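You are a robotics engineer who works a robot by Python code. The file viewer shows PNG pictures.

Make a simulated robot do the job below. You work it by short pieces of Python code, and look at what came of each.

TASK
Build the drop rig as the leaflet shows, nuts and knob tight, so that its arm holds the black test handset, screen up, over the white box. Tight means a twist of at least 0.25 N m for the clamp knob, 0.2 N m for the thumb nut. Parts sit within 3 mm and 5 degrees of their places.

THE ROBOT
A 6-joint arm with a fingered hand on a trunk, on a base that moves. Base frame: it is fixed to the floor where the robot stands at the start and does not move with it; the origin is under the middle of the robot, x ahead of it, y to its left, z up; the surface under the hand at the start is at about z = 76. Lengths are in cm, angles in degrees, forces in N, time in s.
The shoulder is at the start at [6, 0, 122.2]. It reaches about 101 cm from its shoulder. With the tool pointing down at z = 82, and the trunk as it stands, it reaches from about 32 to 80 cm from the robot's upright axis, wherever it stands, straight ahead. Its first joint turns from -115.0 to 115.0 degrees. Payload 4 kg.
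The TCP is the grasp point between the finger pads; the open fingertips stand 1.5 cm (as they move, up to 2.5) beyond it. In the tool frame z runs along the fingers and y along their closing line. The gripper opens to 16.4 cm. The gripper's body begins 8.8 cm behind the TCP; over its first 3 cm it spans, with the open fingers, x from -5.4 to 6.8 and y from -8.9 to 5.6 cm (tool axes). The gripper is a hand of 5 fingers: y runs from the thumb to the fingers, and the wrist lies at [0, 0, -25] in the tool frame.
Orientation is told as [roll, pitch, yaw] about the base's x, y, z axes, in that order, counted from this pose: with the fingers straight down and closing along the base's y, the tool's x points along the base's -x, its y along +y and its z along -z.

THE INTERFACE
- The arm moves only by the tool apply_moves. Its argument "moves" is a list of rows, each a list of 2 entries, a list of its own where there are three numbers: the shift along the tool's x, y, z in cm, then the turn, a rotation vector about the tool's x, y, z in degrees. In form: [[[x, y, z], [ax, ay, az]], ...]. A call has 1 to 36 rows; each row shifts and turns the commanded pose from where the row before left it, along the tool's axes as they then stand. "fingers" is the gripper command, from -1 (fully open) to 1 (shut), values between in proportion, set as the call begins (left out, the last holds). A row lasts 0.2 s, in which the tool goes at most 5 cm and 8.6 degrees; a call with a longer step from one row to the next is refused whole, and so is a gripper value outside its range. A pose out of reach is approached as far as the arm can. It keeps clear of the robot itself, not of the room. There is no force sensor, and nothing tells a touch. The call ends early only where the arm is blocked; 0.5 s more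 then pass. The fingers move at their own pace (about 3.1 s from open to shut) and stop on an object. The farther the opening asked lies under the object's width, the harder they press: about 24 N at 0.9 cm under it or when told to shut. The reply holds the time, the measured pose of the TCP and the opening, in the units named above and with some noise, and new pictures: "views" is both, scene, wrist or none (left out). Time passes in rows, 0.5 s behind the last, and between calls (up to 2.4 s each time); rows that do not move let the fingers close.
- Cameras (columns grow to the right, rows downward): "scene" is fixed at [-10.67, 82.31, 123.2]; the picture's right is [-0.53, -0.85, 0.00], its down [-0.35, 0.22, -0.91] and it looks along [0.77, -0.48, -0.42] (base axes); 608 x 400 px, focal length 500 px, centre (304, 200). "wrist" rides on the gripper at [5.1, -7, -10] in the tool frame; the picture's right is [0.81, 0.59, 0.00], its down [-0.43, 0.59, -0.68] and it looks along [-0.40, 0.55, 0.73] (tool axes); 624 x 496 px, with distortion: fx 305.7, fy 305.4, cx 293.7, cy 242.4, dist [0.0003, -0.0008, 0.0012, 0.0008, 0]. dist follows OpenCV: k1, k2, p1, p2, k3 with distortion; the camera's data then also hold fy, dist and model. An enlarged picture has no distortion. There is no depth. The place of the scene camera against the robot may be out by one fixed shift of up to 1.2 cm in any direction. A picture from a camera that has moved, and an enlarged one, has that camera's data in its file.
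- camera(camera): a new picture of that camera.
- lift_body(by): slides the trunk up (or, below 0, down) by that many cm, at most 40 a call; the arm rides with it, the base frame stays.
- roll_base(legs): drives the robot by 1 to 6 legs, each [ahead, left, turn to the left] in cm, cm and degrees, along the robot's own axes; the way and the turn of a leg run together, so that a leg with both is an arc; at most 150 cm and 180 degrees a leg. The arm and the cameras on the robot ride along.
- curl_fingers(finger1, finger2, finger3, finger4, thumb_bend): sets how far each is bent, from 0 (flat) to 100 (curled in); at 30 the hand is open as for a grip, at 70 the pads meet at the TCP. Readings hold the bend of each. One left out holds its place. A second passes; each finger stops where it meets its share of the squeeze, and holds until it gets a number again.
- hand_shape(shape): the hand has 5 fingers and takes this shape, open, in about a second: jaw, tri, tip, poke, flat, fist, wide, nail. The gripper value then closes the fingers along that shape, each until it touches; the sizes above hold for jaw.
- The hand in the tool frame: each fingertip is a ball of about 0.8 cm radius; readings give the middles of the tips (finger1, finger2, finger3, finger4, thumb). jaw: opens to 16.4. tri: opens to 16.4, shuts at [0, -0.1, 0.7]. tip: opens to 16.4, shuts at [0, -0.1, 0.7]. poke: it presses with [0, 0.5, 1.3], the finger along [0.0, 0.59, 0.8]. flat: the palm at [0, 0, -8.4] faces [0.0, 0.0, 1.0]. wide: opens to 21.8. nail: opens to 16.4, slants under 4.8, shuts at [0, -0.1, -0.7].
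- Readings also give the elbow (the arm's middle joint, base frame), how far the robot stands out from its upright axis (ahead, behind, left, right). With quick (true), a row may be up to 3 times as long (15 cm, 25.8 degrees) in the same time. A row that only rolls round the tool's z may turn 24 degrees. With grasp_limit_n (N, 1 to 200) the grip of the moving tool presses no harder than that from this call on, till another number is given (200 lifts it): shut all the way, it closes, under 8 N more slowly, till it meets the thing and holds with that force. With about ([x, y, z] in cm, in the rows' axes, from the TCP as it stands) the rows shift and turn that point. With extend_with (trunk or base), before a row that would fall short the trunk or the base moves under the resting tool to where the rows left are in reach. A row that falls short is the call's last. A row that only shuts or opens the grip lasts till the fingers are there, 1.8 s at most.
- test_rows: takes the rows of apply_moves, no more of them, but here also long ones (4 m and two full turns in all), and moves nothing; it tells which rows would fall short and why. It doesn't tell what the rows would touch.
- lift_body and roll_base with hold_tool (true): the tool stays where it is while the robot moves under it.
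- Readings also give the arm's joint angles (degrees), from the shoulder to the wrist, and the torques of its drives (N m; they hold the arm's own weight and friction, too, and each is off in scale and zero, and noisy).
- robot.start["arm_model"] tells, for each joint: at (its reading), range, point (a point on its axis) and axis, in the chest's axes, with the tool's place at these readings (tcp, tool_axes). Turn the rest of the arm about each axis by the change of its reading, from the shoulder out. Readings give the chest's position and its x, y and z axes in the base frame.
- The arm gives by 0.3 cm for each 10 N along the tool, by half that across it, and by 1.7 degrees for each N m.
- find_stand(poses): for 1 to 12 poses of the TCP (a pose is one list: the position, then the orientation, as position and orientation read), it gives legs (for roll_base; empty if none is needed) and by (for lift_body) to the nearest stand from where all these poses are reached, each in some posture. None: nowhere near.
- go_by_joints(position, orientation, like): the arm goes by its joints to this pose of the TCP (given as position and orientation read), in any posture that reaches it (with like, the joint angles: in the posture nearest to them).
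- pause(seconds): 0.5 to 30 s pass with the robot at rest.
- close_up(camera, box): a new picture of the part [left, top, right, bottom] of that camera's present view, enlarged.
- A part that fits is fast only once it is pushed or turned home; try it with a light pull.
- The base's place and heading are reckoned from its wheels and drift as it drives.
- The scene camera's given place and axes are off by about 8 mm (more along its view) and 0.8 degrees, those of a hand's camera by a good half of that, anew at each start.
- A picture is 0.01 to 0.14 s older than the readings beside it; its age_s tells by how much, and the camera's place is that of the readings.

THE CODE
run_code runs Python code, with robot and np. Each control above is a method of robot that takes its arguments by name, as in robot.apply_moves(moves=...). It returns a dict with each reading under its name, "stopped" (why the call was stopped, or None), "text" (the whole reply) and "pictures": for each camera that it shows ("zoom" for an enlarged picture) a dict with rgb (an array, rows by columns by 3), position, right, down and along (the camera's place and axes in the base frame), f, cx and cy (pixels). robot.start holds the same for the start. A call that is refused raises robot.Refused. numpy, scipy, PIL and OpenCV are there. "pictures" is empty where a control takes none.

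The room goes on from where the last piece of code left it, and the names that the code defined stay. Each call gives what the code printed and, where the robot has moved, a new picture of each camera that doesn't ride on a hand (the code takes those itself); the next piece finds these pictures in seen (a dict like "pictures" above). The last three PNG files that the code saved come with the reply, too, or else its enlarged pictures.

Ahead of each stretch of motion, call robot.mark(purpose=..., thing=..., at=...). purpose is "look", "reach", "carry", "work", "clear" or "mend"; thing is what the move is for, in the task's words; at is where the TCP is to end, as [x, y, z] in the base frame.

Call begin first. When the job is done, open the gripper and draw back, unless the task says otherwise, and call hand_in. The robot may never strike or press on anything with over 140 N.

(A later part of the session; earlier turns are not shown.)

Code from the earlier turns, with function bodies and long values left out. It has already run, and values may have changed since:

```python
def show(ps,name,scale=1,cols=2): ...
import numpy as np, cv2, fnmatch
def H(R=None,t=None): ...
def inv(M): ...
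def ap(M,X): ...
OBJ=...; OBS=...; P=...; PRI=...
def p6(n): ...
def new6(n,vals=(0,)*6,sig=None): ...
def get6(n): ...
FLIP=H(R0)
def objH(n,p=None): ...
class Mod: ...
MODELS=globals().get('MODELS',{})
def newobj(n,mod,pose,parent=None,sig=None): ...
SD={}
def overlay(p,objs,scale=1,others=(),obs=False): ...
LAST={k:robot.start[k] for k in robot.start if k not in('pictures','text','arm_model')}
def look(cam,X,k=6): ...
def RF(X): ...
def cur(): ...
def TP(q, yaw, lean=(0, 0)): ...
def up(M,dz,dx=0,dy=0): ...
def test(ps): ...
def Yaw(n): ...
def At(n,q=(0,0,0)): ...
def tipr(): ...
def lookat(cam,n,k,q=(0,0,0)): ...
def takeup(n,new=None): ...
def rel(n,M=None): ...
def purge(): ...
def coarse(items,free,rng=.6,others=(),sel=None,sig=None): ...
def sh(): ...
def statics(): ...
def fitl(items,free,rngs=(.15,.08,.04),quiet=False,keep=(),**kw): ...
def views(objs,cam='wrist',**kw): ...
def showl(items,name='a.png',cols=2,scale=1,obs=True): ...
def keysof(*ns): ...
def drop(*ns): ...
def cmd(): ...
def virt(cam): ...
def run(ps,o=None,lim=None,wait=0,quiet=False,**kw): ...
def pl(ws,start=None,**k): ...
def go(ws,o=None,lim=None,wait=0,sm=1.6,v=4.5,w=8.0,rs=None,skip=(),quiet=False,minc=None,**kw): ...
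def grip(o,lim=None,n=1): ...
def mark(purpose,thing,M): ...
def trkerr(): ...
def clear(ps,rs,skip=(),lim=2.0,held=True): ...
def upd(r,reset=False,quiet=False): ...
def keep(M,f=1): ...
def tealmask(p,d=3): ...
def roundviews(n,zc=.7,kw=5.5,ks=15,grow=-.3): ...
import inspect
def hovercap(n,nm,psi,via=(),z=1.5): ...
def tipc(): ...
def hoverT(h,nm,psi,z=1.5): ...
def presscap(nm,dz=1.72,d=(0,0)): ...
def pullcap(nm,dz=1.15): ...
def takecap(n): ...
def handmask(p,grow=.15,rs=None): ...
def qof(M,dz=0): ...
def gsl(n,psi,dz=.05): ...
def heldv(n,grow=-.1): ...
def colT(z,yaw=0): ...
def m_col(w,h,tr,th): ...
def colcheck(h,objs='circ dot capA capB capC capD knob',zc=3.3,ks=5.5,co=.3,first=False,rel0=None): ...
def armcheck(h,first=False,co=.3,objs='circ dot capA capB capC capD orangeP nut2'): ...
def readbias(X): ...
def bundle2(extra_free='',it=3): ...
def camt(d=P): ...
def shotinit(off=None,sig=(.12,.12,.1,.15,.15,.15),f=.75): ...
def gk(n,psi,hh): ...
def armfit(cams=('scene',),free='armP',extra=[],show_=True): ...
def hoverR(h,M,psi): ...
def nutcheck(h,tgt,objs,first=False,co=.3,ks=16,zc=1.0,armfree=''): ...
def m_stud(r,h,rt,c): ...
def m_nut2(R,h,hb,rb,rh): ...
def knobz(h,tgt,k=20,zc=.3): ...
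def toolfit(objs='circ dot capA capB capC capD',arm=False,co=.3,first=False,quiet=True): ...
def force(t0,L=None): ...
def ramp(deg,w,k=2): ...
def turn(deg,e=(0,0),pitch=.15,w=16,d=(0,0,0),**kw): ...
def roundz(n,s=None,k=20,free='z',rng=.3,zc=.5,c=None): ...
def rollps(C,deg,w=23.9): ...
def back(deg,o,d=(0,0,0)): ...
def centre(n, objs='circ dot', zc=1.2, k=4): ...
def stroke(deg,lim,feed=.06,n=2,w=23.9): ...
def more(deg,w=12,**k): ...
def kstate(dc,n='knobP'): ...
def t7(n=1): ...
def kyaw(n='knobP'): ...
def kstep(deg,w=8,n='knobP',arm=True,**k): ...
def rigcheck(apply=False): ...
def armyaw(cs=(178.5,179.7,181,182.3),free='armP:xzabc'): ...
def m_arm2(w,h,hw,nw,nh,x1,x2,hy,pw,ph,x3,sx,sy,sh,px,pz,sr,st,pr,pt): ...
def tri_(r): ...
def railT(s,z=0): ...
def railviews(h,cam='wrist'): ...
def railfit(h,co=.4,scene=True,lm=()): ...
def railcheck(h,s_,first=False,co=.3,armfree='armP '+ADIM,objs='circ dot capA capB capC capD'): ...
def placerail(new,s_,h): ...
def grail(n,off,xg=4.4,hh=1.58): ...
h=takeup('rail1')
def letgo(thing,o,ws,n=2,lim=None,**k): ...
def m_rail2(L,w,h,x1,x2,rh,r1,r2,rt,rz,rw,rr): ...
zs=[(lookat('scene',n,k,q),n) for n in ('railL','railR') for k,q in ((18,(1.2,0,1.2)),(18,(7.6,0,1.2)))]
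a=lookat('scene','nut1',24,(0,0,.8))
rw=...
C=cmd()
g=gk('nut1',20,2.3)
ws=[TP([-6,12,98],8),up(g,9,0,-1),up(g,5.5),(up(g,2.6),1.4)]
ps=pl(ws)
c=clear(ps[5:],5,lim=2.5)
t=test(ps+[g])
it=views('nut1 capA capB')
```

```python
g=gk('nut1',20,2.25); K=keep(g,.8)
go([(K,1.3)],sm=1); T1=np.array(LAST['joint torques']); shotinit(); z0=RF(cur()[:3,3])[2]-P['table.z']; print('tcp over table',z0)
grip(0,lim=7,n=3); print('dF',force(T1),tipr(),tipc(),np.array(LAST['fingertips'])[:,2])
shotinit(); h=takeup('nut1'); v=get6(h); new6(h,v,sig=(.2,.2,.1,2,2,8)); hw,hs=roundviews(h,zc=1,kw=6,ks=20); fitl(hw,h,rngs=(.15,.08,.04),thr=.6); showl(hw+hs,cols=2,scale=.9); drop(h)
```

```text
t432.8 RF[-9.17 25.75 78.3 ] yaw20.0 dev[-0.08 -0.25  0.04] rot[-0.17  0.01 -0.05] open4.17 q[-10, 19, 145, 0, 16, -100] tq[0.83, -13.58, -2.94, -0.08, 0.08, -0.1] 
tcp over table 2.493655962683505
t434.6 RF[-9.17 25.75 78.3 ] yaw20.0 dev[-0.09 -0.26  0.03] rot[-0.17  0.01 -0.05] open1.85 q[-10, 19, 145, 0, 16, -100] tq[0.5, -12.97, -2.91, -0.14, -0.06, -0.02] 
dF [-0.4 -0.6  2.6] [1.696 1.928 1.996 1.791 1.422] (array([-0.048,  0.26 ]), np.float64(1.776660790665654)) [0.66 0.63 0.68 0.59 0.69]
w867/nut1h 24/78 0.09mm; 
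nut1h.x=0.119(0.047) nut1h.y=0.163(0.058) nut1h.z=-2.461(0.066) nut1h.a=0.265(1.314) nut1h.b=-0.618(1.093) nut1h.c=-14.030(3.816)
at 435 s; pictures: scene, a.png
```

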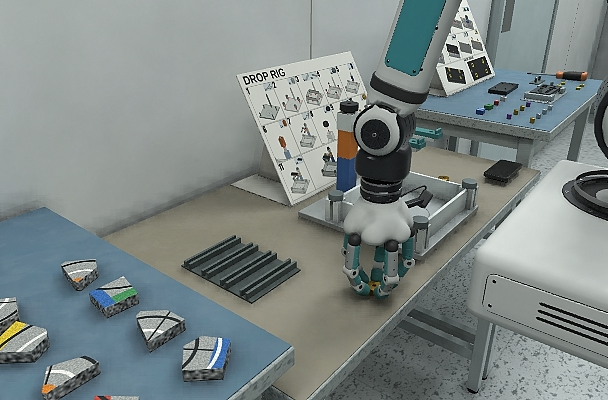

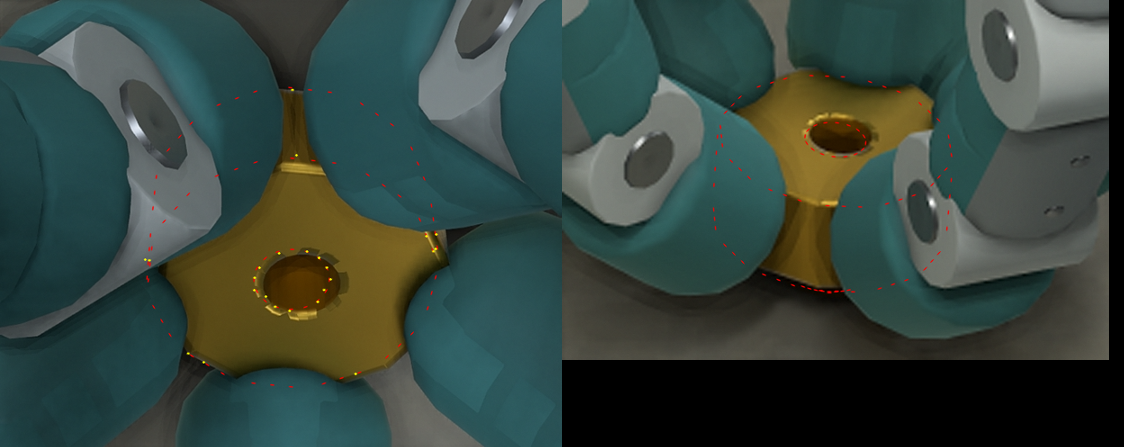

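```python
OBJ['nut1'].pop('ghost'); OBJ[h]['ghost']=True; drop('nut1'); v0=get6('nut1').copy()
for p,n in hw+hs: p['mask']=handmask(p,-.45)
hw1=[(hw[0][0],'nut1')]; hs1=[(hs[0][0],'nut1')]
coarse(hs1,'nut1:xy',.3); fitl(hs1,'nut1:xyc',rngs=(.1,.05,.03),thr=.6); print((get6('nut1')-v0).round(2))
coarse(hw1,sh()+':xy',.3); fitl(hw1+hs1,sh()+' nut1:xyc',rngs=(.08,.05,.03),thr=.6); trkerr(); X=inv(cur()@FLIP)@objH('nut1'); print('in hand',X[:3,3].round(2))
showl(hw1+hs1,cols=2,scale=.9); drop('nut1')
```

```text
shift scene nut1 [0.   0.03] q1.3; 
s868/nut1 29/86 0.08mm; 
nut1.x=39.622(0.012) nut1.y=38.942(0.014) nut1.c=27.639(6.116)
[-0.04  0.03  0.    0.    0.    0.86]
shift wrist nut1 [0.13 0.13] q1.4; 
w867/nut1 26/78 0.09mm; s868/nut1 29/86 0.08mm; 
s202.x=0.194(0.017) s202.y=-0.211(0.046) s202.z=0.035(0.058) s202.a=-0.123(0.148) s202.b=-0.029(0.149) s202.c=-0.120(0.150) nut1.x=39.623(0.013) nut1.y=38.941(0.013) nut1.c=27.418(3.029)
true-cmd [ 0.113 -0.263  0.036] [-0.13  0.01 -0.12] true-read [ 0.2 -0.   0. ] [ 0.05  0.01 -0.07]
in hand [ 0.05  0.21 -2.42]
at 435 s; pictures: a.png
```

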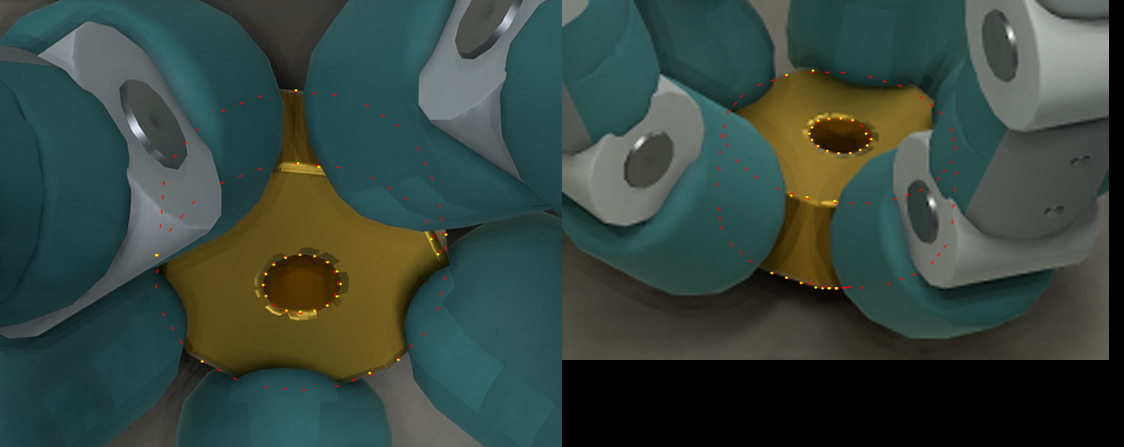

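```python
C=cmd(); T=up(C@H(None,[-.04,.15,0]),-.2); mark('mend','thumb nut',T)
run([C,C,T,T],o=3.3); grip(0,lim=8,n=3); print(tipr(),tipc())
shotinit(); hw1,hs1=roundviews('nut1',zc=1,kw=6,ks=20,grow=-.45)
coarse(hs1,'nut1:xy',.3); fitl(hs1,'nut1:xyc',rngs=(.1,.05,.03),thr=.6,quiet=True); coarse(hw1,sh()+':xy',.3); fitl(hw1+hs1,sh()+' nut1:xyc',rngs=(.08,.05,.03),thr=.6); trkerr()
showl(hw1+hs1,cols=2,scale=.9); drop('nut1'); OBJ.pop('nut1h'); h=takeup('nut1'); print('in hand',get6(h).round(2))
```

```text
t436.2 RF[-9.19 25.9  78.1 ] yaw20.0 dev[-0.03 -0.33  0.07] rot[-0.27 -0.03 -0.05] open3.25 q[-10, 20, 145, 0, 15, -99] tq[0.38, -13.43, -2.47, -0.21, -0.17, -0.01] 
t437.4 RF[-9.19 25.9  78.1 ] yaw20.0 dev[-0.05 -0.34  0.07] rot[-0.17  0.01 -0.05] open2.05 q[-10, 20, 145, 0, 15, -99] tq[0.64, -13.15, -2.93, -0.23, -0.04, 0.02] 
[1.887 1.873 1.746 1.723 1.72 ] (array([0.092, 0.039]), np.float64(1.7914867050444585))
shift scene nut1 [ 0.04 -0.04] q1.4; 
shift wrist nut1 [0.1  0.16] q1.9; 
w869/nut1 33/75 0.10mm; s870/nut1 25/86 0.10mm; 
s204.x=0.194(0.016) s204.y=-0.263(0.040) s204.z=0.053(0.049) s204.a=-0.150(0.147) s204.b=-0.020(0.149) s204.c=-0.120(0.150) nut1.x=39.651(0.012) nut1.y=38.870(0.012) nut1.c=28.197(2.364)
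true-cmd [ 0.096 -0.312  0.054] [-0.15  0.03 -0.12] true-read [ 0.14  0.03 -0.02] [ 0.02  0.02 -0.07]
in hand [  0.02   0.03  -2.24  -0.13  -0.11 -11.29]
at 437 s; pictures: scene, a.png
```

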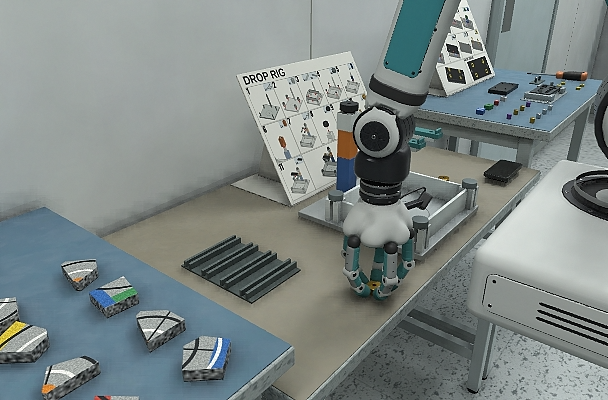

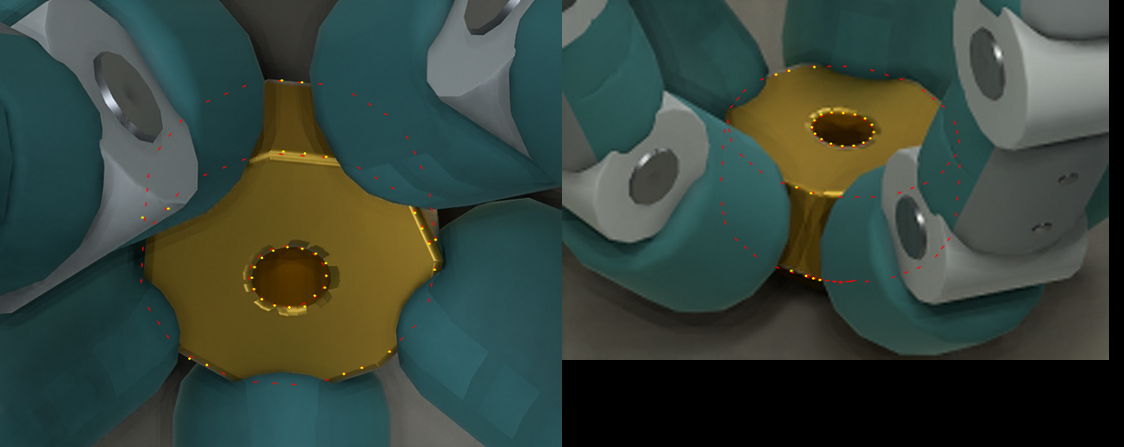

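```python
def studT(s,z=0): return railT(s,P['rail_h']+.005+z)
SL=P['arm_sh']-P['rail_h']; print(SL)
C=cmd(); T=up(hoverR(h,studT(-1,SL+.7),45),.05,-.15,.15); print(RF(T[:3,3]),qof(T))
ws=[(up(C,1.5),1.0),TP([-6.5,22,88],26),TP([0,13,98],37),up(T,1.6,0,1.2),(T,.9)]
ps=pl(ws,v=4); c=clear(ps,1.85,lim=3); t=test(ps)
assert 'every row' in t and min(x[0] for k,x in c.items() if 'table' not in k)>.6
mark('carry','thumb nut',hoverR(h,studT(-1,.5),45)); go(ws,v=4)
def nutcheck(h,s_,first=False,co=.3,objs='circ dot capA capB capC capD'):
    drop(h); hw,hs=roundviews(h,zc=.8,kw=6,ks=20,grow=-.45); it=views(objs); n=['railR','railL'][s_<0]
    rw=[(lookat('wrist',m,3,q),m) for m in ('railL','railR') for q in ((1,0,.8),(7,0,.8))]
    if first: shotinit()
    cc=[x for x in it if x[1] in('circ','dot')]
    if cc: coarse(cc,sh()+':xyabc',co,others=statics())
    fitl(it+rw,sh(),rngs=(.15,.1,.06),thr=.8,quiet=True)
    v=get6(h); new6(h,v,sig=(.2,.2,.1,2,2,8)); coarse(hw,h+':xy',.2); fitl(hw,h,rngs=(.1,.06),thr=.6,quiet=True); coarse(hs,h+':xyz',.2)
    fitl(hw+hs+it+rw,h+' '+sh(),rngs=(.08,.05,.03),thr=.7); trkerr(); print('rel',rel(h,studT(s_)),'axis',ap(inv(studT(s_)),ap(cur(),[0,0,1.5])).round(3),'tcp over seat',ap(inv(studT(s_)),cur()[:3,3])[2].round(3))
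    showl((hw+hs+rw),cols=3,scale=.6); drop(h); purge(); return hw,hs,it
_=nutcheck(h,-1,True,.5)
```

```text
1.3054828777327756
[ 4.189  3.545 98.357] ([21, 11, 114, 0, 55, -155], 0.0)
rows 14 clear {'table': (0.51, 0.0, 34), 'armP': (1.78, 14.0, 34), 'railL': (1.85, 14.0, 13), 'held:table': (-0.06, 0.0, 48), 'held:armP': (0.91, 14.0, 48), 'held:railL': (1.63, 14.0, 47)}
every row is in reach
fingertips at the last pose, as now bent (base frame): [[59.4, 20.6, 97.8], [57.8, 22.1, 97.8], [58.8, 24.0, 97.7], [60.8, 23.8, 97.7], [61.2, 21.7, 97.8]]
t441.1 RF[ 4.19  3.54 98.36] yaw45.0 dev[ 0.03 -0.25  0.02] rot[-0.   -0.14  0.03] open2.05 q[22, 11, 114, 0, 55, -156] tq[0.32, -15.91, -7.17, -0.17, -0.21, 0.02] 
shift wrist circ [-0.04  0.24] q4.6; shift wrist dot [-0.04  0.23] q3.7; 
shift wrist nut1h [0.04 0.03] q2.0; 
shift scene nut1h [ 0.2  -0.06] q1.3; 
w871/nut1h 24/75 0.06mm; s872/nut1h 33/110 0.07mm; w873/circ 59/60 0.01mm; w874/dot 11/11 0.06mm; w875/railL 17/116 0.17mm; w876/railL 2/124 0.03mm; w877/railR 71/74 0.14mm; w878/railR 89/91 0.08mm; 
nut1h.x=-0.195(0.015) nut1h.y=0.067(0.014) nut1h.z=-2.188(0.009) nut1h.a=0.116(0.446) nut1h.b=3.513(0.594) nut1h.c=-10.362(3.389) s205.x=0.116(0.008) s205.y=-0.226(0.003) s205.z=-0.012(0.008) s205.a=0.120(0.015) s205.b=-0.113(0.018) s205.c=-0.112(0.035)
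true-cmd [ 0.035 -0.251 -0.012] [ 0.08 -0.15 -0.11] true-read [ 0.01 -0.   -0.04] [ 0.08 -0.01 -0.15]
rel [   0.296    0.221    2.093    2.285   -2.517 -146.175] axis [0.11  0.134 2.781] tcp over seat 4.281
at 441 s; pictures: scene, a.png
```

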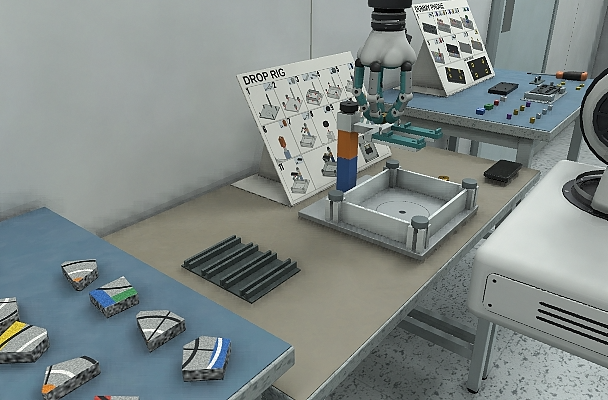

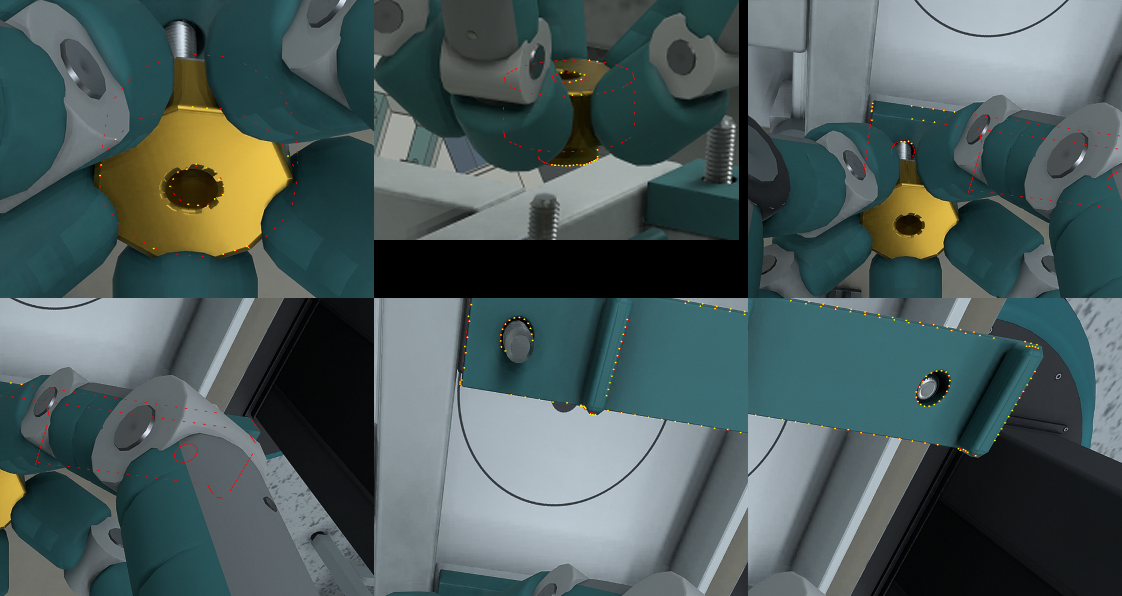

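```python
hw,hs,it=_
s=lookat('scene',h,26,(0,0,.5)); s['mask']=handmask(s,-.45); tealmask(s)
fitl(hw+[(s,h)],h+' nut_rb',rngs=(.06,.04,.03),thr=.6); print(rel(h,studT(-1)))
show([overlay(s,[h],1,[],True),s['rgb'],overlay(hw[0][0],[h],1,[],True)],'a.png',1,3); drop(h)
```

```text
w871/nut1h 25/75 0.12mm; s879/nut1h 32/109 0.06mm; 
nut1h.x=-0.071(0.023) nut1h.y=0.009(0.021) nut1h.z=-2.154(0.009) nut1h.a=-1.779(0.621) nut1h.b=-0.755(0.882) nut1h.c=-11.550(2.982) nut_rb=0.699(0.026)
[   0.166    0.176    2.127    0.669    1.865 -147.366]
at 441 s; pictures: a.png
```

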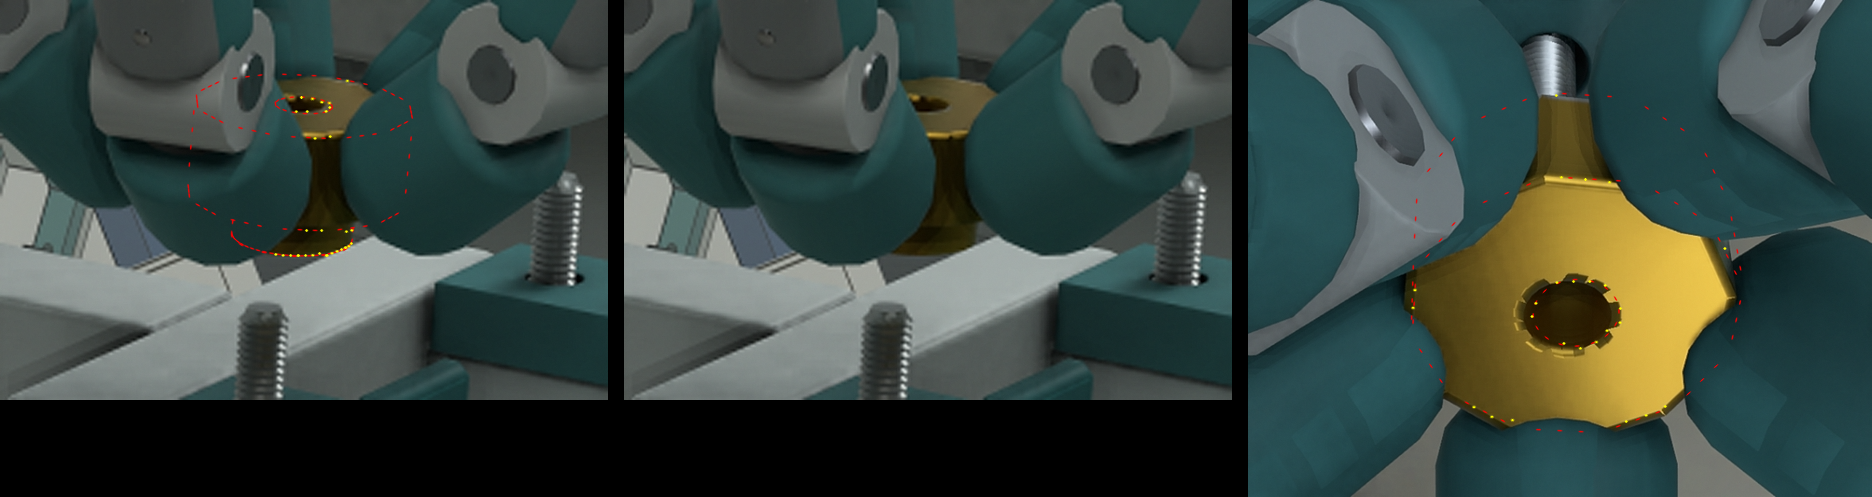

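```python
P['nut_rb']=.764; PRI['nut_rb']=(.764,.02); new6(h,[0,.02,-2.17,0,0,-11],sig=(.2,.2,.1,1.2,1.2,8))
fitl(hw+[(s,h)],h+' nut_rb nut_rh',rngs=(.1,.06,.04,.03),thr=.6); print(rel(h,studT(-1)))
show([overlay(s,[h,'armP'],1,[],True),overlay(hw[0][0],[h],1,[],True)],'a.png',1,2); drop(h)
```

```text
w871/nut1h 30/75 0.08mm; s879/nut1h 31/110 0.07mm; 
nut1h.x=-0.004(0.017) nut1h.y=-0.003(0.015) nut1h.z=-2.152(0.007) nut1h.a=0.061(0.466) nut1h.b=0.317(0.598) nut1h.c=-11.649(2.443) nut_rb=0.775(0.015) nut_rh=0.345(0.011)
[   0.11     0.138    2.129    0.097   -0.187 -147.463]
at 441 s; pictures: a.png
```

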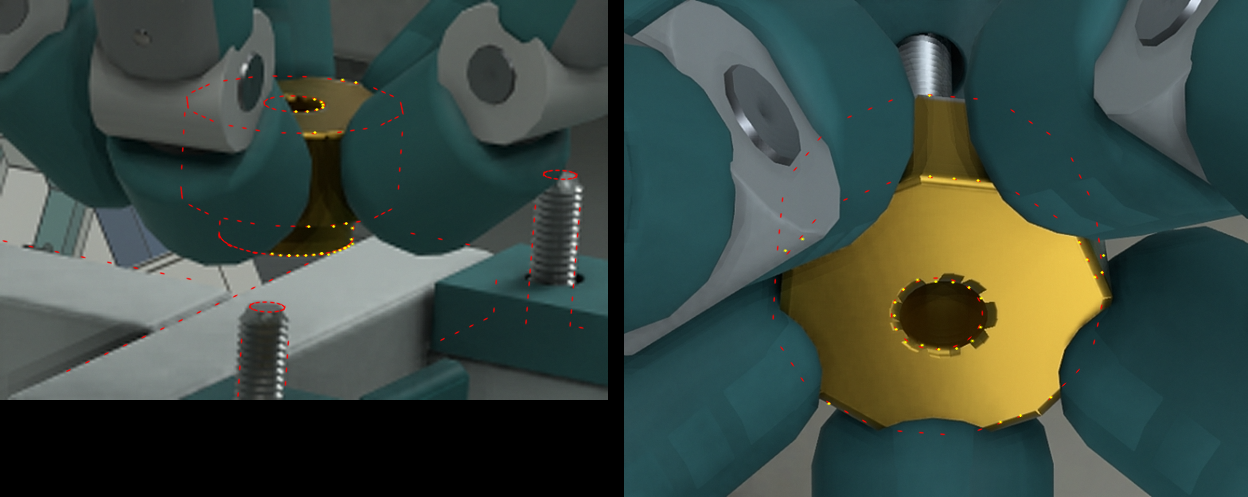

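```python
def shiftto(h,M,f=.9):
    X=objH(h,virt('scene')); d=M[:3,3]-X[:3,3]; T=cmd().copy(); T[:3,3]+=d*[f,f,1]; return T
src=inspect.getsource(nutcheck).replace("sig=(.2,.2,.1,2,2,8)","sig=(.15,.15,.1,1,1,8)").replace("coarse(hs,h+':xyz',.2)","coarse(hs,sh()+':z',.15)"); exec(src)
go([(shiftto(h,studT(-1,SL+.22),.85),.4)],sm=1)
_=nutcheck(h,-1)
```

```text
t441.9 RF[ 4.28  3.66 97.75] yaw45.0 dev[ 0.09 -0.2   0.07] rot[-0.   -0.14  0.03] open2.05 q[22, 11, 114, 0, 55, -156] tq[0.17, -15.31, -7.63, -0.16, -0.22, 0.02] 
shift wrist circ [ 0.13 -0.18] q4.6; shift wrist dot [ 0.05 -0.14] q4.8; 
shift wrist nut1h [0.02 0.02] q1.9; 
shift scene nut1h [ 0.02 -0.06] q1.5; 
w880/nut1h 31/75 0.08mm; s881/nut1h 31/110 0.06mm; w882/circ 60/60 0.01mm; w883/dot 13/13 0.05mm; w884/railL 14/114 0.16mm; w885/railL 1/132 0.11mm; w886/railR 57/61 0.16mm; w887/railR 84/84 0.07mm; 
nut1h.x=-0.009(0.013) nut1h.y=0.004(0.014) nut1h.z=-2.155(0.009) nut1h.a=0.164(0.393) nut1h.b=0.634(0.465) nut1h.c=-11.455(2.294) s206.x=0.138(0.008) s206.y=-0.109(0.003) s206.z=0.018(0.007) s206.a=0.099(0.015) s206.b=-0.061(0.018) s206.c=-0.146(0.036)
true-cmd [ 0.094 -0.149  0.018] [ 0.07 -0.09 -0.15] true-read [ 0.    0.05 -0.05] [ 0.07  0.05 -0.18]
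rel [  -0.033   -0.082    1.552    0.246   -0.544 -147.303] axis [-0.042 -0.085  2.207] tcp over seat 3.707
at 442 s; pictures: scene, a.png
```

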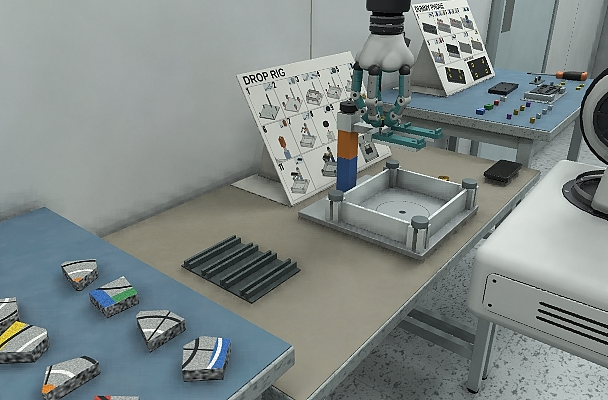

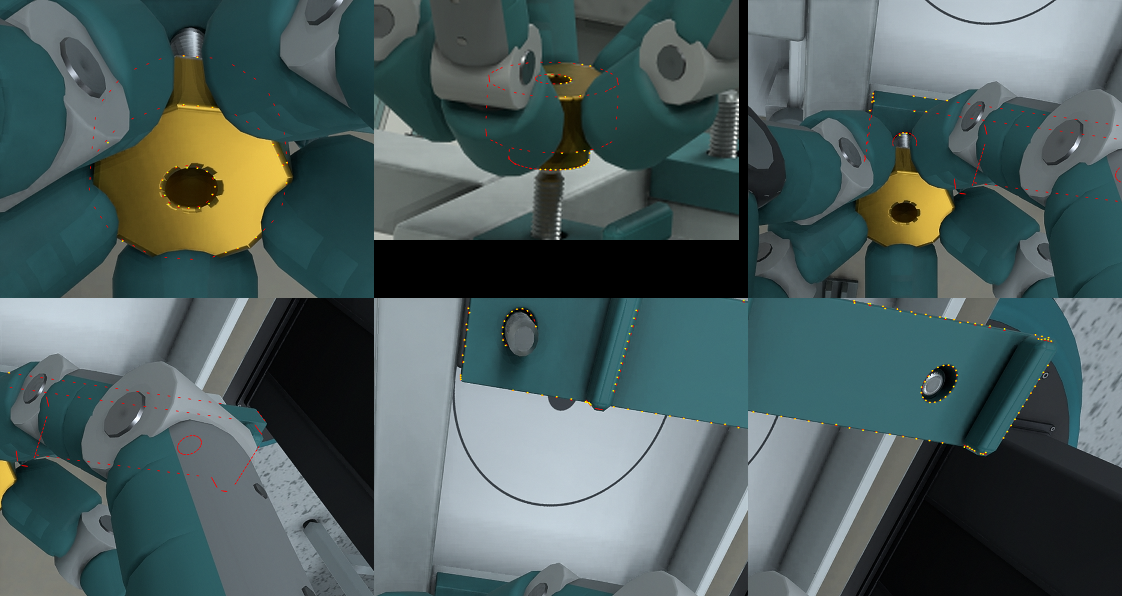

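```python
T0k=np.array(LAST['joint torques']); C=cmd(); go([(up(C,-.2,-.03,-.04),.2),(up(C,-1.15,-.03,-.04),.3)],sm=1); print('F',force(T0k))
_=nutcheck(h,-1)
```

```text
t443.4 RF[ 4.25  3.62 96.6 ] yaw45.0 dev[ 0.1  -0.33  0.01] rot[-0.   -0.14  0.03] open2.06 q[22, 12, 115, 0, 53, -156] tq[-0.37, -14.2, -5.9, 0.21, 0.67, 0.0] 
F [ 2.5 -2.6  0.8]
shift wrist circ [ 0.09 -0.02] q4.6; shift wrist dot [0.03 0.05] q4.6; 
shift wrist nut1h [ 0.02 -0.02] q2.0; 
shift scene nut1h [ 0.01 -0.07] q1.2; 
w888/nut1h 27/75 0.09mm; s889/nut1h 32/110 0.06mm; w890/circ 59/59 0.01mm; w891/dot 7/8 0.05mm; w892/railL 1/87 0.12mm; w893/railL 8/130 0.03mm; w894/railR 58/66 0.06mm; w895/railR 86/89 0.08mm; 
nut1h.x=-0.015(0.013) nut1h.y=-0.032(0.014) nut1h.z=-2.155(0.008) nut1h.a=0.125(0.409) nut1h.b=0.745(0.465) nut1h.c=-10.844(2.360) s207.x=0.163(0.006) s207.y=-0.108(0.003) s207.z=-0.005(0.007) s207.a=0.087(0.015) s207.b=-0.124(0.018) s207.c=-0.082(0.032)
true-cmd [ 0.118 -0.156 -0.005] [ 0.04 -0.15 -0.08] true-read [ 0.02  0.18 -0.01] [ 0.04 -0.   -0.12]
rel [  -0.048   -0.004    0.379    0.384   -0.539 -146.628] axis [-0.036 -0.037  1.034] tcp over seat 2.534
at 443 s; pictures: scene, a.png
```

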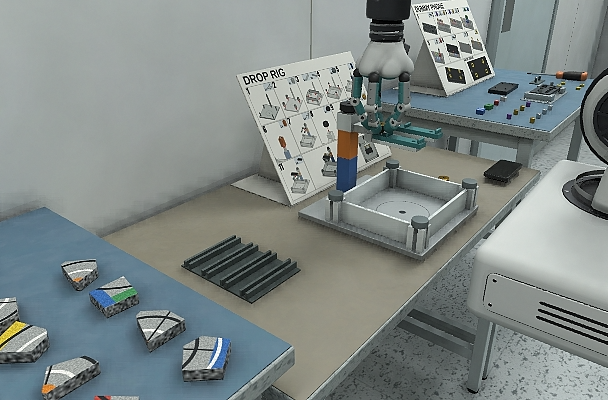

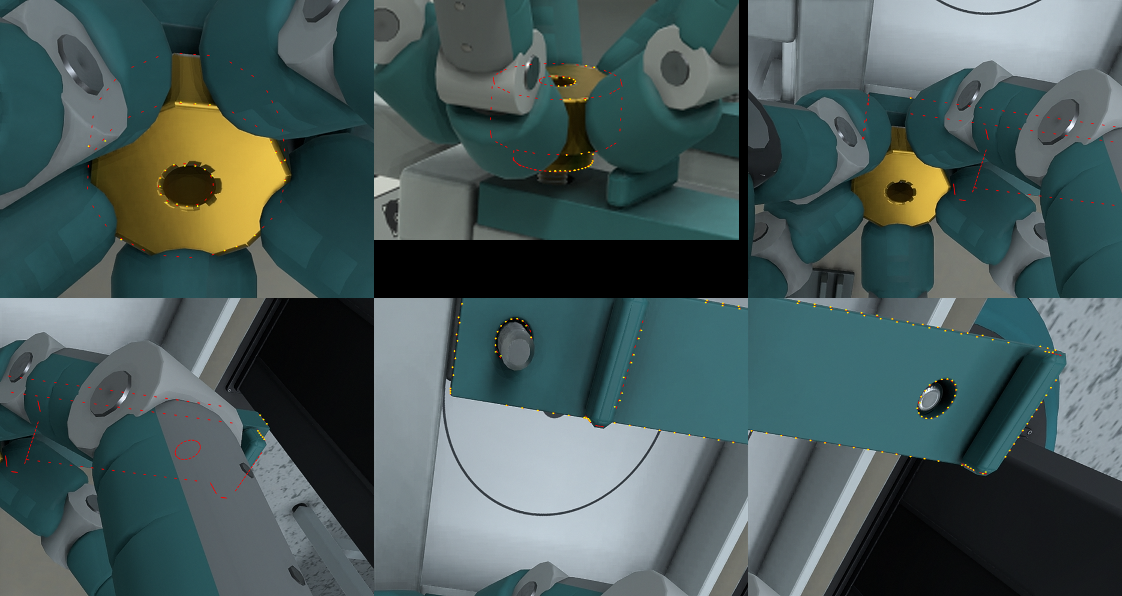

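```python
newobj('nutL','nut',[P['arm_sx'],-P['arm_sy'],0,0,0,0],'armP'); OBJ['nutL'].update(free='',ghost=True); ZS=P['arm_ph']+P['rail_h']+.005
P['nutL.z']=ZS+.38; P['nutL.c']=-146.6
def nutz(n,dc=0,k=24):
    P[n+'.c']-=dc; s=look('scene',ap(objH(n),[0,0,.7]),k); s['mask']=handmask(s,-.45); tealmask(s)
    coarse([(s,n)],n+':z',.12); fitl([(s,n)],n+':z',rngs=(.06,.04,.03),thr=.6,quiet=True); print(n,'over seat %.3f(%.3f)'%(P[n+'.z']-ZS,SD[n+'.z']),len(OBS[(s['id'],n)]['i'])); im=overlay(s,[n],1,['railL','railR'],True); drop(n); return im
i0=nutz('nutL')
C=cmd(); D_=up(C,-.05,.05,-.05); mark('work','thumb nut',D_); run([C]+rollps(D_,180,20)); print('F',force(T0k),'t7',t7())
i1=nutz('nutL',180); c=lookat('wrist','nutL',5,(0,0,1.2)); show([i0,i1,c['rgb']],'a.png',.9,3)
```

```text
shift scene nutL [-0.07  0.  ] q1.3; 
nutL over seat 0.398(0.005) 26
t446.0 RF[ 4.3   3.57 96.55] yaw-135.0 dev[ 0.01 -0.31  0.02] rot[-0.14  0.14  0.13] open2.04 q[22, 12, 114, 0, 53, 24] tq[0.64, -14.28, -6.75, -0.33, -0.12, -0.07] 
F [0.7 0.7 2.1] t7 -0.07
shift scene nutL [-0.06  0.08] q1.2; 
nutL over seat 0.296(0.006) 19
at 446 s; pictures: scene, a.png
```

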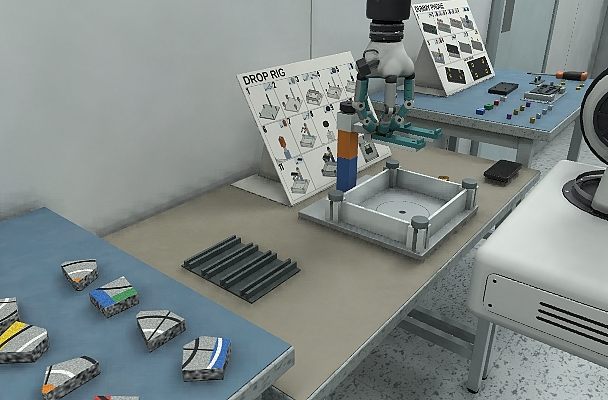

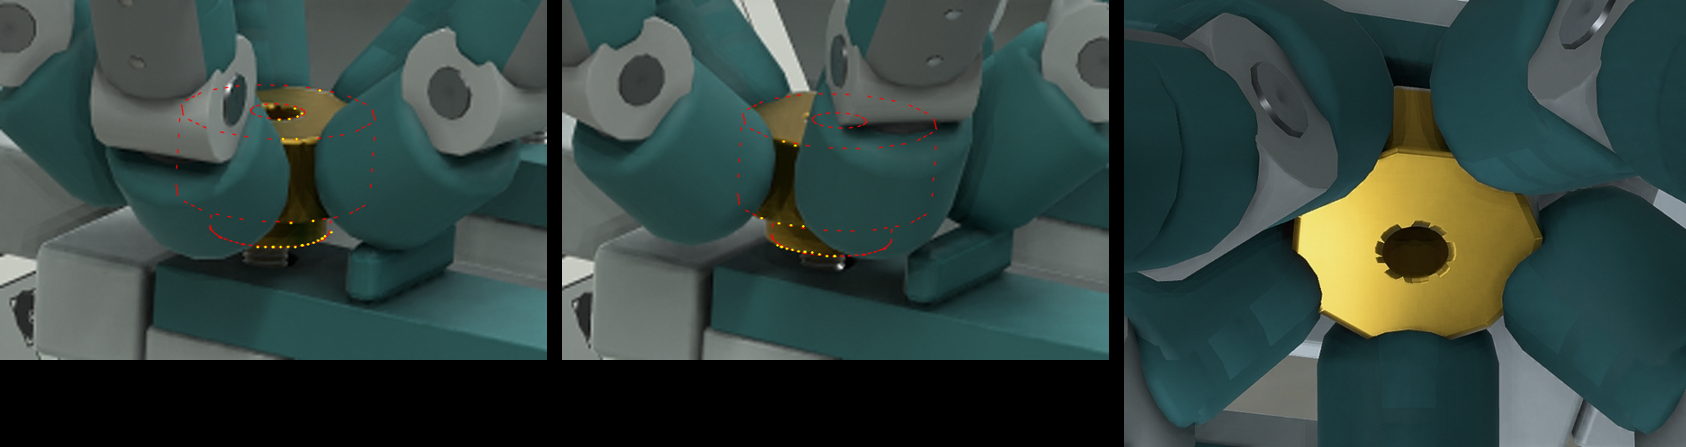

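```python
OBJ[h]['ghost']=True; OBJ['nutL'].pop('ghost'); P['nutL.x']-=.03; P['nutL.y']-=.03
back(190,3.5,d=(0,0,.05)); T0k=np.array(LAST['joint torques'])
i1=nutz('nutL'); X,im=centre('nutL',objs='',zc=1.1,k=5); show([i1,im],'a.png',.9,2)
```

```text
t449.5 RF[ 4.3   3.57 96.6 ] yaw55.0 dev[ 0.13 -0.2   0.16] rot[-0.   -0.    0.43] open3.59 q[22, 12, 114, 0, 53, -166] tq[0.29, -16.05, -6.83, -0.22, -0.12, 0.04] 
shift scene nutL [-0.05 -0.04] q1.6; 
nutL over seat 0.341(0.005) 37
shift wrist nutL [0.01 0.15] q2.6; 
shift wrist nutL [0.02 0.16] q3.1; 
shift wrist nutL [0.01 0.17] q2.7; 
w900/nutL 64/78 0.11mm; 
s209.x=0.238(0.014) s209.y=-0.161(0.017) s209.z=0.087(0.027) s209.a=0.031(0.144) s209.b=0.016(0.144) s209.c=0.246(0.150) nutL.c=-327.171(1.470)
axis-part [ 0.104 -0.118  1.085]
at 449 s; pictures: scene, a.png
```

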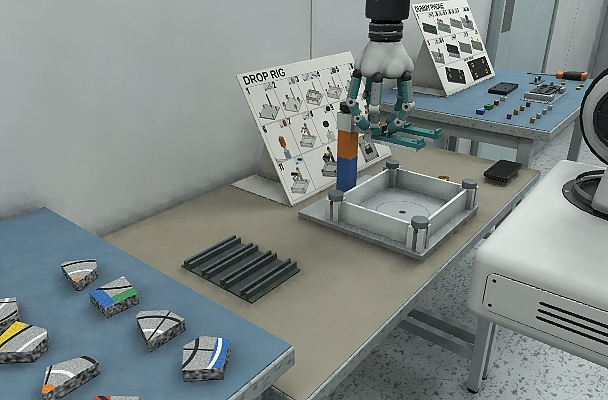

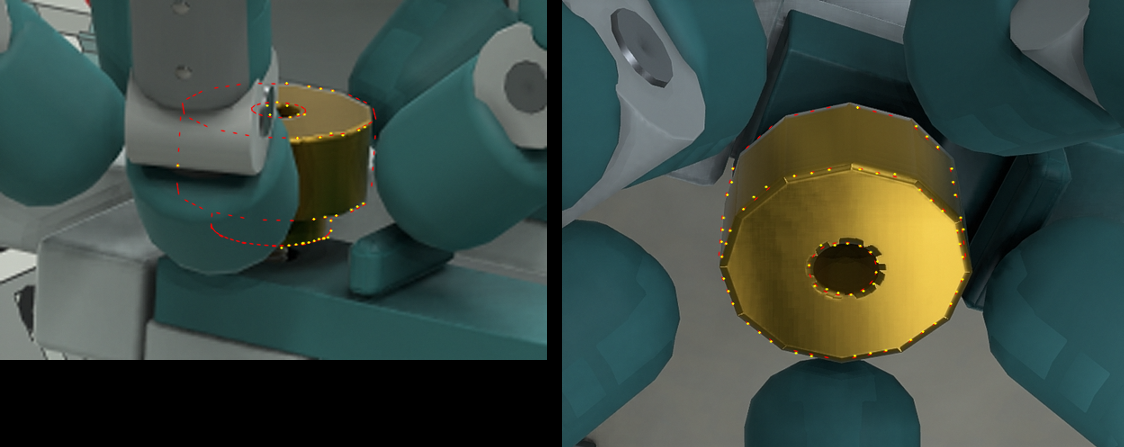

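```python
def nutstate(n,s_,dc=0,arm=True,first=True,objs='circ dot capA capB capC capD'):
    P[n+'.c']-=dc
    if first: shotinit()
    it=views(objs); cc=[x for x in it if x[1] in('circ','dot')]
    if cc: coarse(cc,sh()+':xyabc',.35,others=statics())
    fitl(it,sh(),rngs=(.15,.1,.06),thr=.8,quiet=True)
    rw=[(lookat('wrist',m,3,q),m) for m in ('railL','railR') for q in ((1,0,.8),(7,0,.8))]
    sv=[(lookat('scene','armP',6,(12,0,1)),'armP')]; sv+=[(sv[0][0],'railL'),(sv[0][0],'railR')]
    hw,hs=roundviews(n,zc=.8,kw=5,ks=22,grow=-.4); drop('armP','railL','railR')
    for k,s in zip(p6('armP'),(.02,.02,.02,.2,.2,1)): PRI[k]=(P[k],s)
    fitl(it+rw+sv,sh()+' armP',rngs=(.12,.07,.04),thr=.8,quiet=True)
    PRI[n+'.x']=(P['arm_sx'],.03); PRI[n+'.y']=(s_*P['arm_sy'],.03)
    fitl(it+rw+sv+hw+hs,sh()+' armP '+n+':xyzc',rngs=(.1,.06,.04),thr=.7,quiet=True)
    X=ap(inv(objH('rig')),ap(cur(),[0,0,1.0]))-ap(inv(objH('rig')),objH(n)[:3,3]); zt=ap(inv(studT(s_)),cur()[:3,3])[2]
    print('arm',get6('armP').round(2),'nut',(get6(n)-[P['arm_sx'],s_*P['arm_sy'],ZS,0,0,0]).round(3),'axis-nut',X[:2].round(3),'tcp over seat %.3f'%zt); trkerr()
    showl(hw+hs+sv[:1],cols=3,scale=.7); drop(n); purge(); return X,zt
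X,zt=nutstate('nutL',-1)
```

```text
shift wrist circ [0.1  0.02] q4.6; shift wrist dot [0.07 0.1 ] q4.2; 
arm [ 13.91  -0.02  14.9    0.01  -0.06 180.34] nut [   0.001   -0.057    0.355    0.       0.    -325.663] axis-nut [ 0.074 -0.025] tcp over seat 2.538
true-cmd [ 0.127 -0.044  0.   ] [ 0.03 -0.15  0.39] true-read [-0.01  0.15 -0.16] [ 0.03 -0.14 -0.05]
at 449 s; pictures: a.png
```

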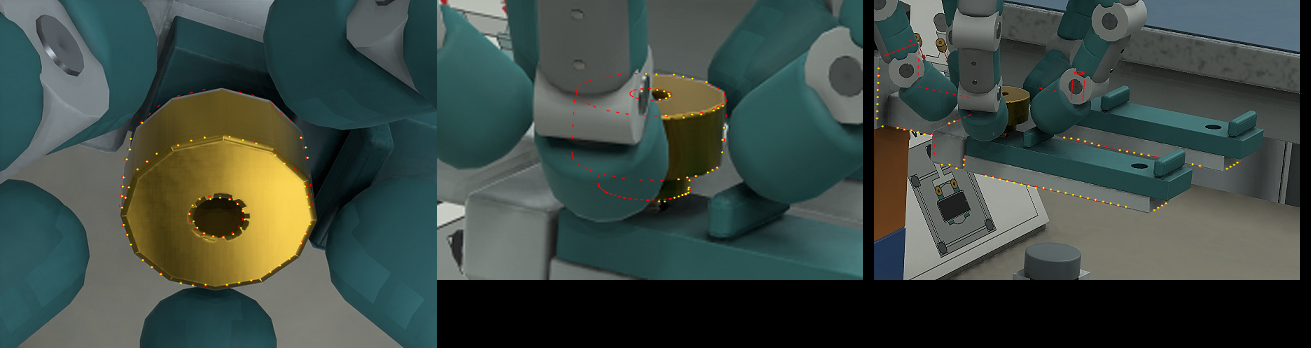

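```python
def stroke(deg,lim,d=(0,0,0),w=23.9):
    C=cmd(); D_=up(C,d[2],d[0],d[1]); r=rollps(D_,deg,w); return run([C,C]+(r if any(d) else r[1:]),o=0,lim=lim)
stroke(330,8,d=(-.04,.01,0)); print('F',force(T0k),'t7',t7(),tipc())
i1=nutz('nutL',330); c=lookat('wrist','nutL',5,(0,0,1.2)); show([i1,c['rgb']],'a.png',.9,2)
```

```text
t454.1 RF[ 4.26  3.58 96.6 ] yaw85.0 dev[ 0.14 -0.21 -0.  ] rot[-0.13 -0.29  0.03] open1.97 q[22, 12, 115, 0, 53, 164] tq[0.07, -16.67, -7.23, -0.08, 0.69, -0.07] 
F [ 2.4 -1.6 -4. ] t7 -0.07 (array([0.018, 0.052]), np.float64(1.844486874522162))
shift scene nutL [0.   0.08] q1.2; 
nutL over seat 0.274(0.006) 28
at 454 s; pictures: scene, a.png
```

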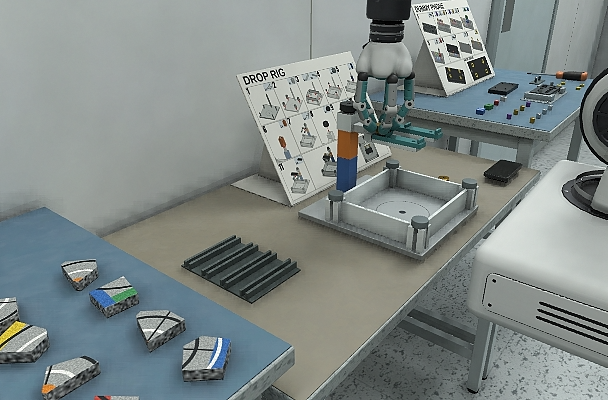

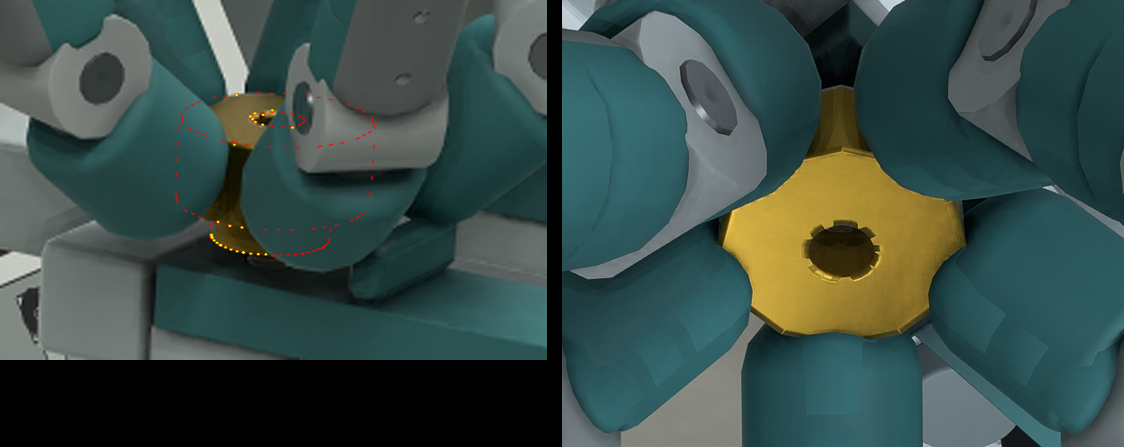

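```python
back(330,3.5); T0k=np.array(LAST['joint torques']); i0=nutz('nutL')
stroke(330,8); print('F',force(T0k),'t7',t7(),tipc())
i1=nutz('nutL',330); c=lookat('wrist','nutL',5,(0,0,1.2)); show([i0,i1,c['rgb']],'a.png',.8,3)
```

```text
t459.8 RF[ 4.26  3.58 96.6 ] yaw55.0 dev[-0.05 -0.31  0.02] rot[-0.14 -0.02  0.23] open3.46 q[22, 12, 115, 0, 53, -166] tq[0.78, -16.03, -6.68, -0.08, -0.05, -0.09] 
shift scene nutL [0.04 0.01] q1.3; 
nutL over seat 0.252(0.006) 38
t464.0 RF[ 4.26  3.58 96.6 ] yaw85.0 dev[ 0.03 -0.38 -0.1 ] rot[ 0.11  0.09 -0.27] open2.09 q[22, 12, 114, 0, 53, 164] tq[-0.78, -16.36, -8.02, 0.35, 0.19, -0.02] 
F [-0.4 -2.5 -3.3] t7 -0.02 (array([-0.154,  0.056]), np.float64(1.8072767007209838))
shift scene nutL [0.11 0.11] q1.4; 
nutL over seat 0.183(0.005) 32
at 464 s; pictures: scene, a.png
```

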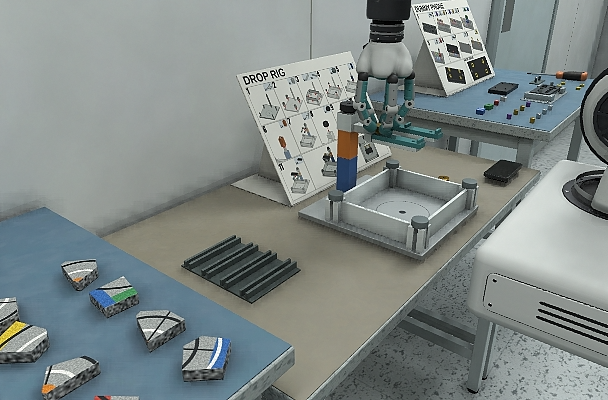

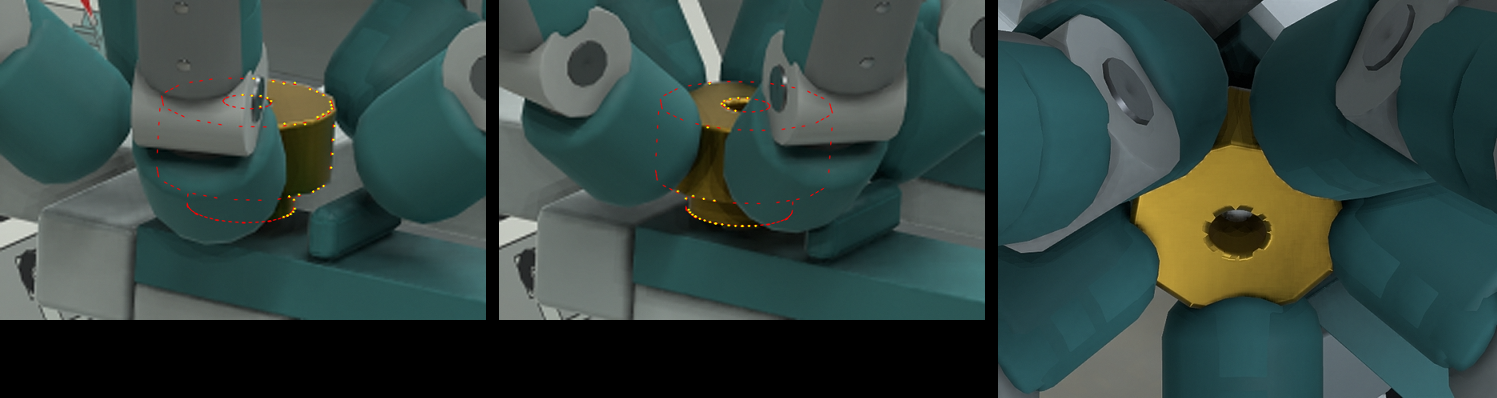

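```python
back(330,3.5); T0k=np.array(LAST['joint torques']); X,zt=nutstate('nutL',-1)
```

```text
t468.8 RF[ 4.26  3.58 96.6 ] yaw55.0 dev[ 0.07 -0.26  0.01] rot[-0.08  0.06  0.23] open3.44 q[22, 12, 114, 0, 53, -166] tq[0.84, -15.73, -7.33, -0.22, -0.04, -0.08] 
shift wrist circ [0.09 0.11] q4.7; shift wrist dot [0.   0.13] q4.8; 
arm [ 13.88  -0.06  14.89  -0.07   0.05 179.98] nut [   0.049   -0.057    0.175    0.       0.    -979.556] axis-nut [-0.001 -0.036] tcp over seat 2.463
true-cmd [ 0.038 -0.034 -0.067] [-0.43 -0.16 -0.04] true-read [-0.03  0.22 -0.07] [-0.34 -0.22 -0.28]
at 469 s; pictures: scene, a.png
```

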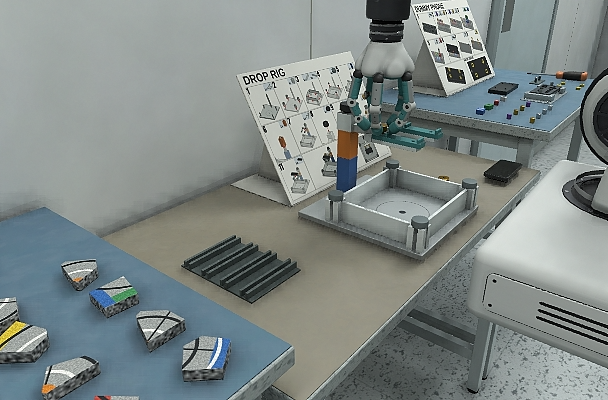

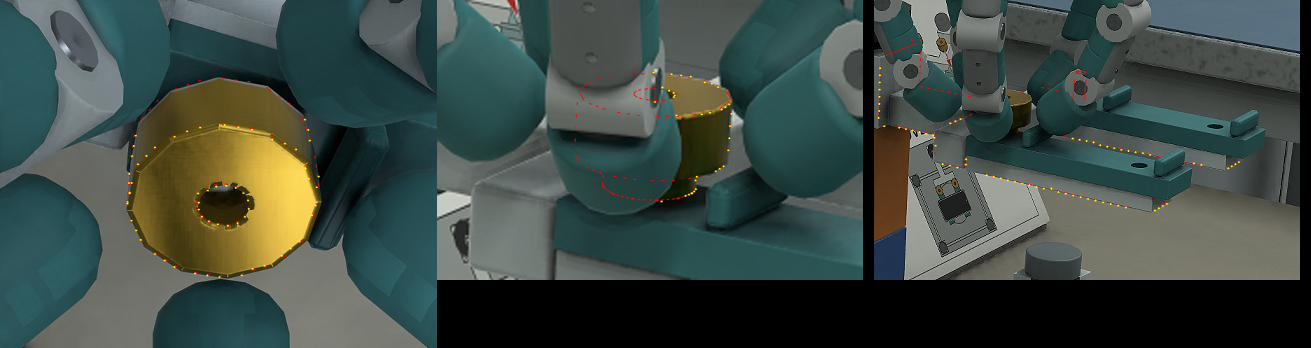

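```python
stroke(330,8); print('F',force(T0k),'t7',t7(),tipc()); c=lookat('wrist','nutL',5,(0,0,1.2)); P['nutL.c']-=330; P['nutL.z']-=.09; i1=nutz('nutL')
back(330,3.5); T0k=np.array(LAST['joint torques']); rigcheck(); X,zt=nutstate('nutL',-1); show([i1,c['rgb']],'b.png',.8,2)
```

```text
t473.4 RF[ 4.26  3.58 96.6 ] yaw85.0 dev[ 0.12 -0.19 -0.11] rot[-0.   -0.    0.23] open2.06 q[22, 12, 115, 0, 53, 164] tq[0.87, -15.89, -8.2, -0.34, -0.56, -0.07] 
F [-1.7  1.1  0.2] t7 -0.07 (array([-0.008,  0.03 ]), np.float64(1.8016133071583171))
shift scene nutL [-0.05  0.  ] q1.2; 
nutL over seat 0.073(0.006) 28
t478.4 RF[ 4.26  3.58 96.6 ] yaw55.0 dev[ 0.03 -0.22  0.12] rot[-0.14 -0.03  0.53] open3.41 q[22, 12, 114, 0, 53, -166] tq[0.35, -16.21, -7.23, -0.16, -0.1, -0.05] 
rig moved [ 0.006 -0.023  0.   ] 0.01 [np.float64(0.005), np.float64(0.005), np.float64(0.019)]
shift wrist circ [0.03 0.14] q4.7; shift wrist dot [0.07 0.12] q4.2; 
arm [ 13.92  -0.02  14.89   0.01  -0.06 180.57] nut [   -0.       -0.029     0.069     0.        0.    -1312.099] axis-nut [ 0.048 -0.059] tcp over seat 2.479
true-cmd [ 0.139 -0.159 -0.068] [0.25 0.15 0.65] true-read [ 0.11  0.06 -0.19] [0.39 0.18 0.11]
at 478 s; pictures: scene, a.png, b.png
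```

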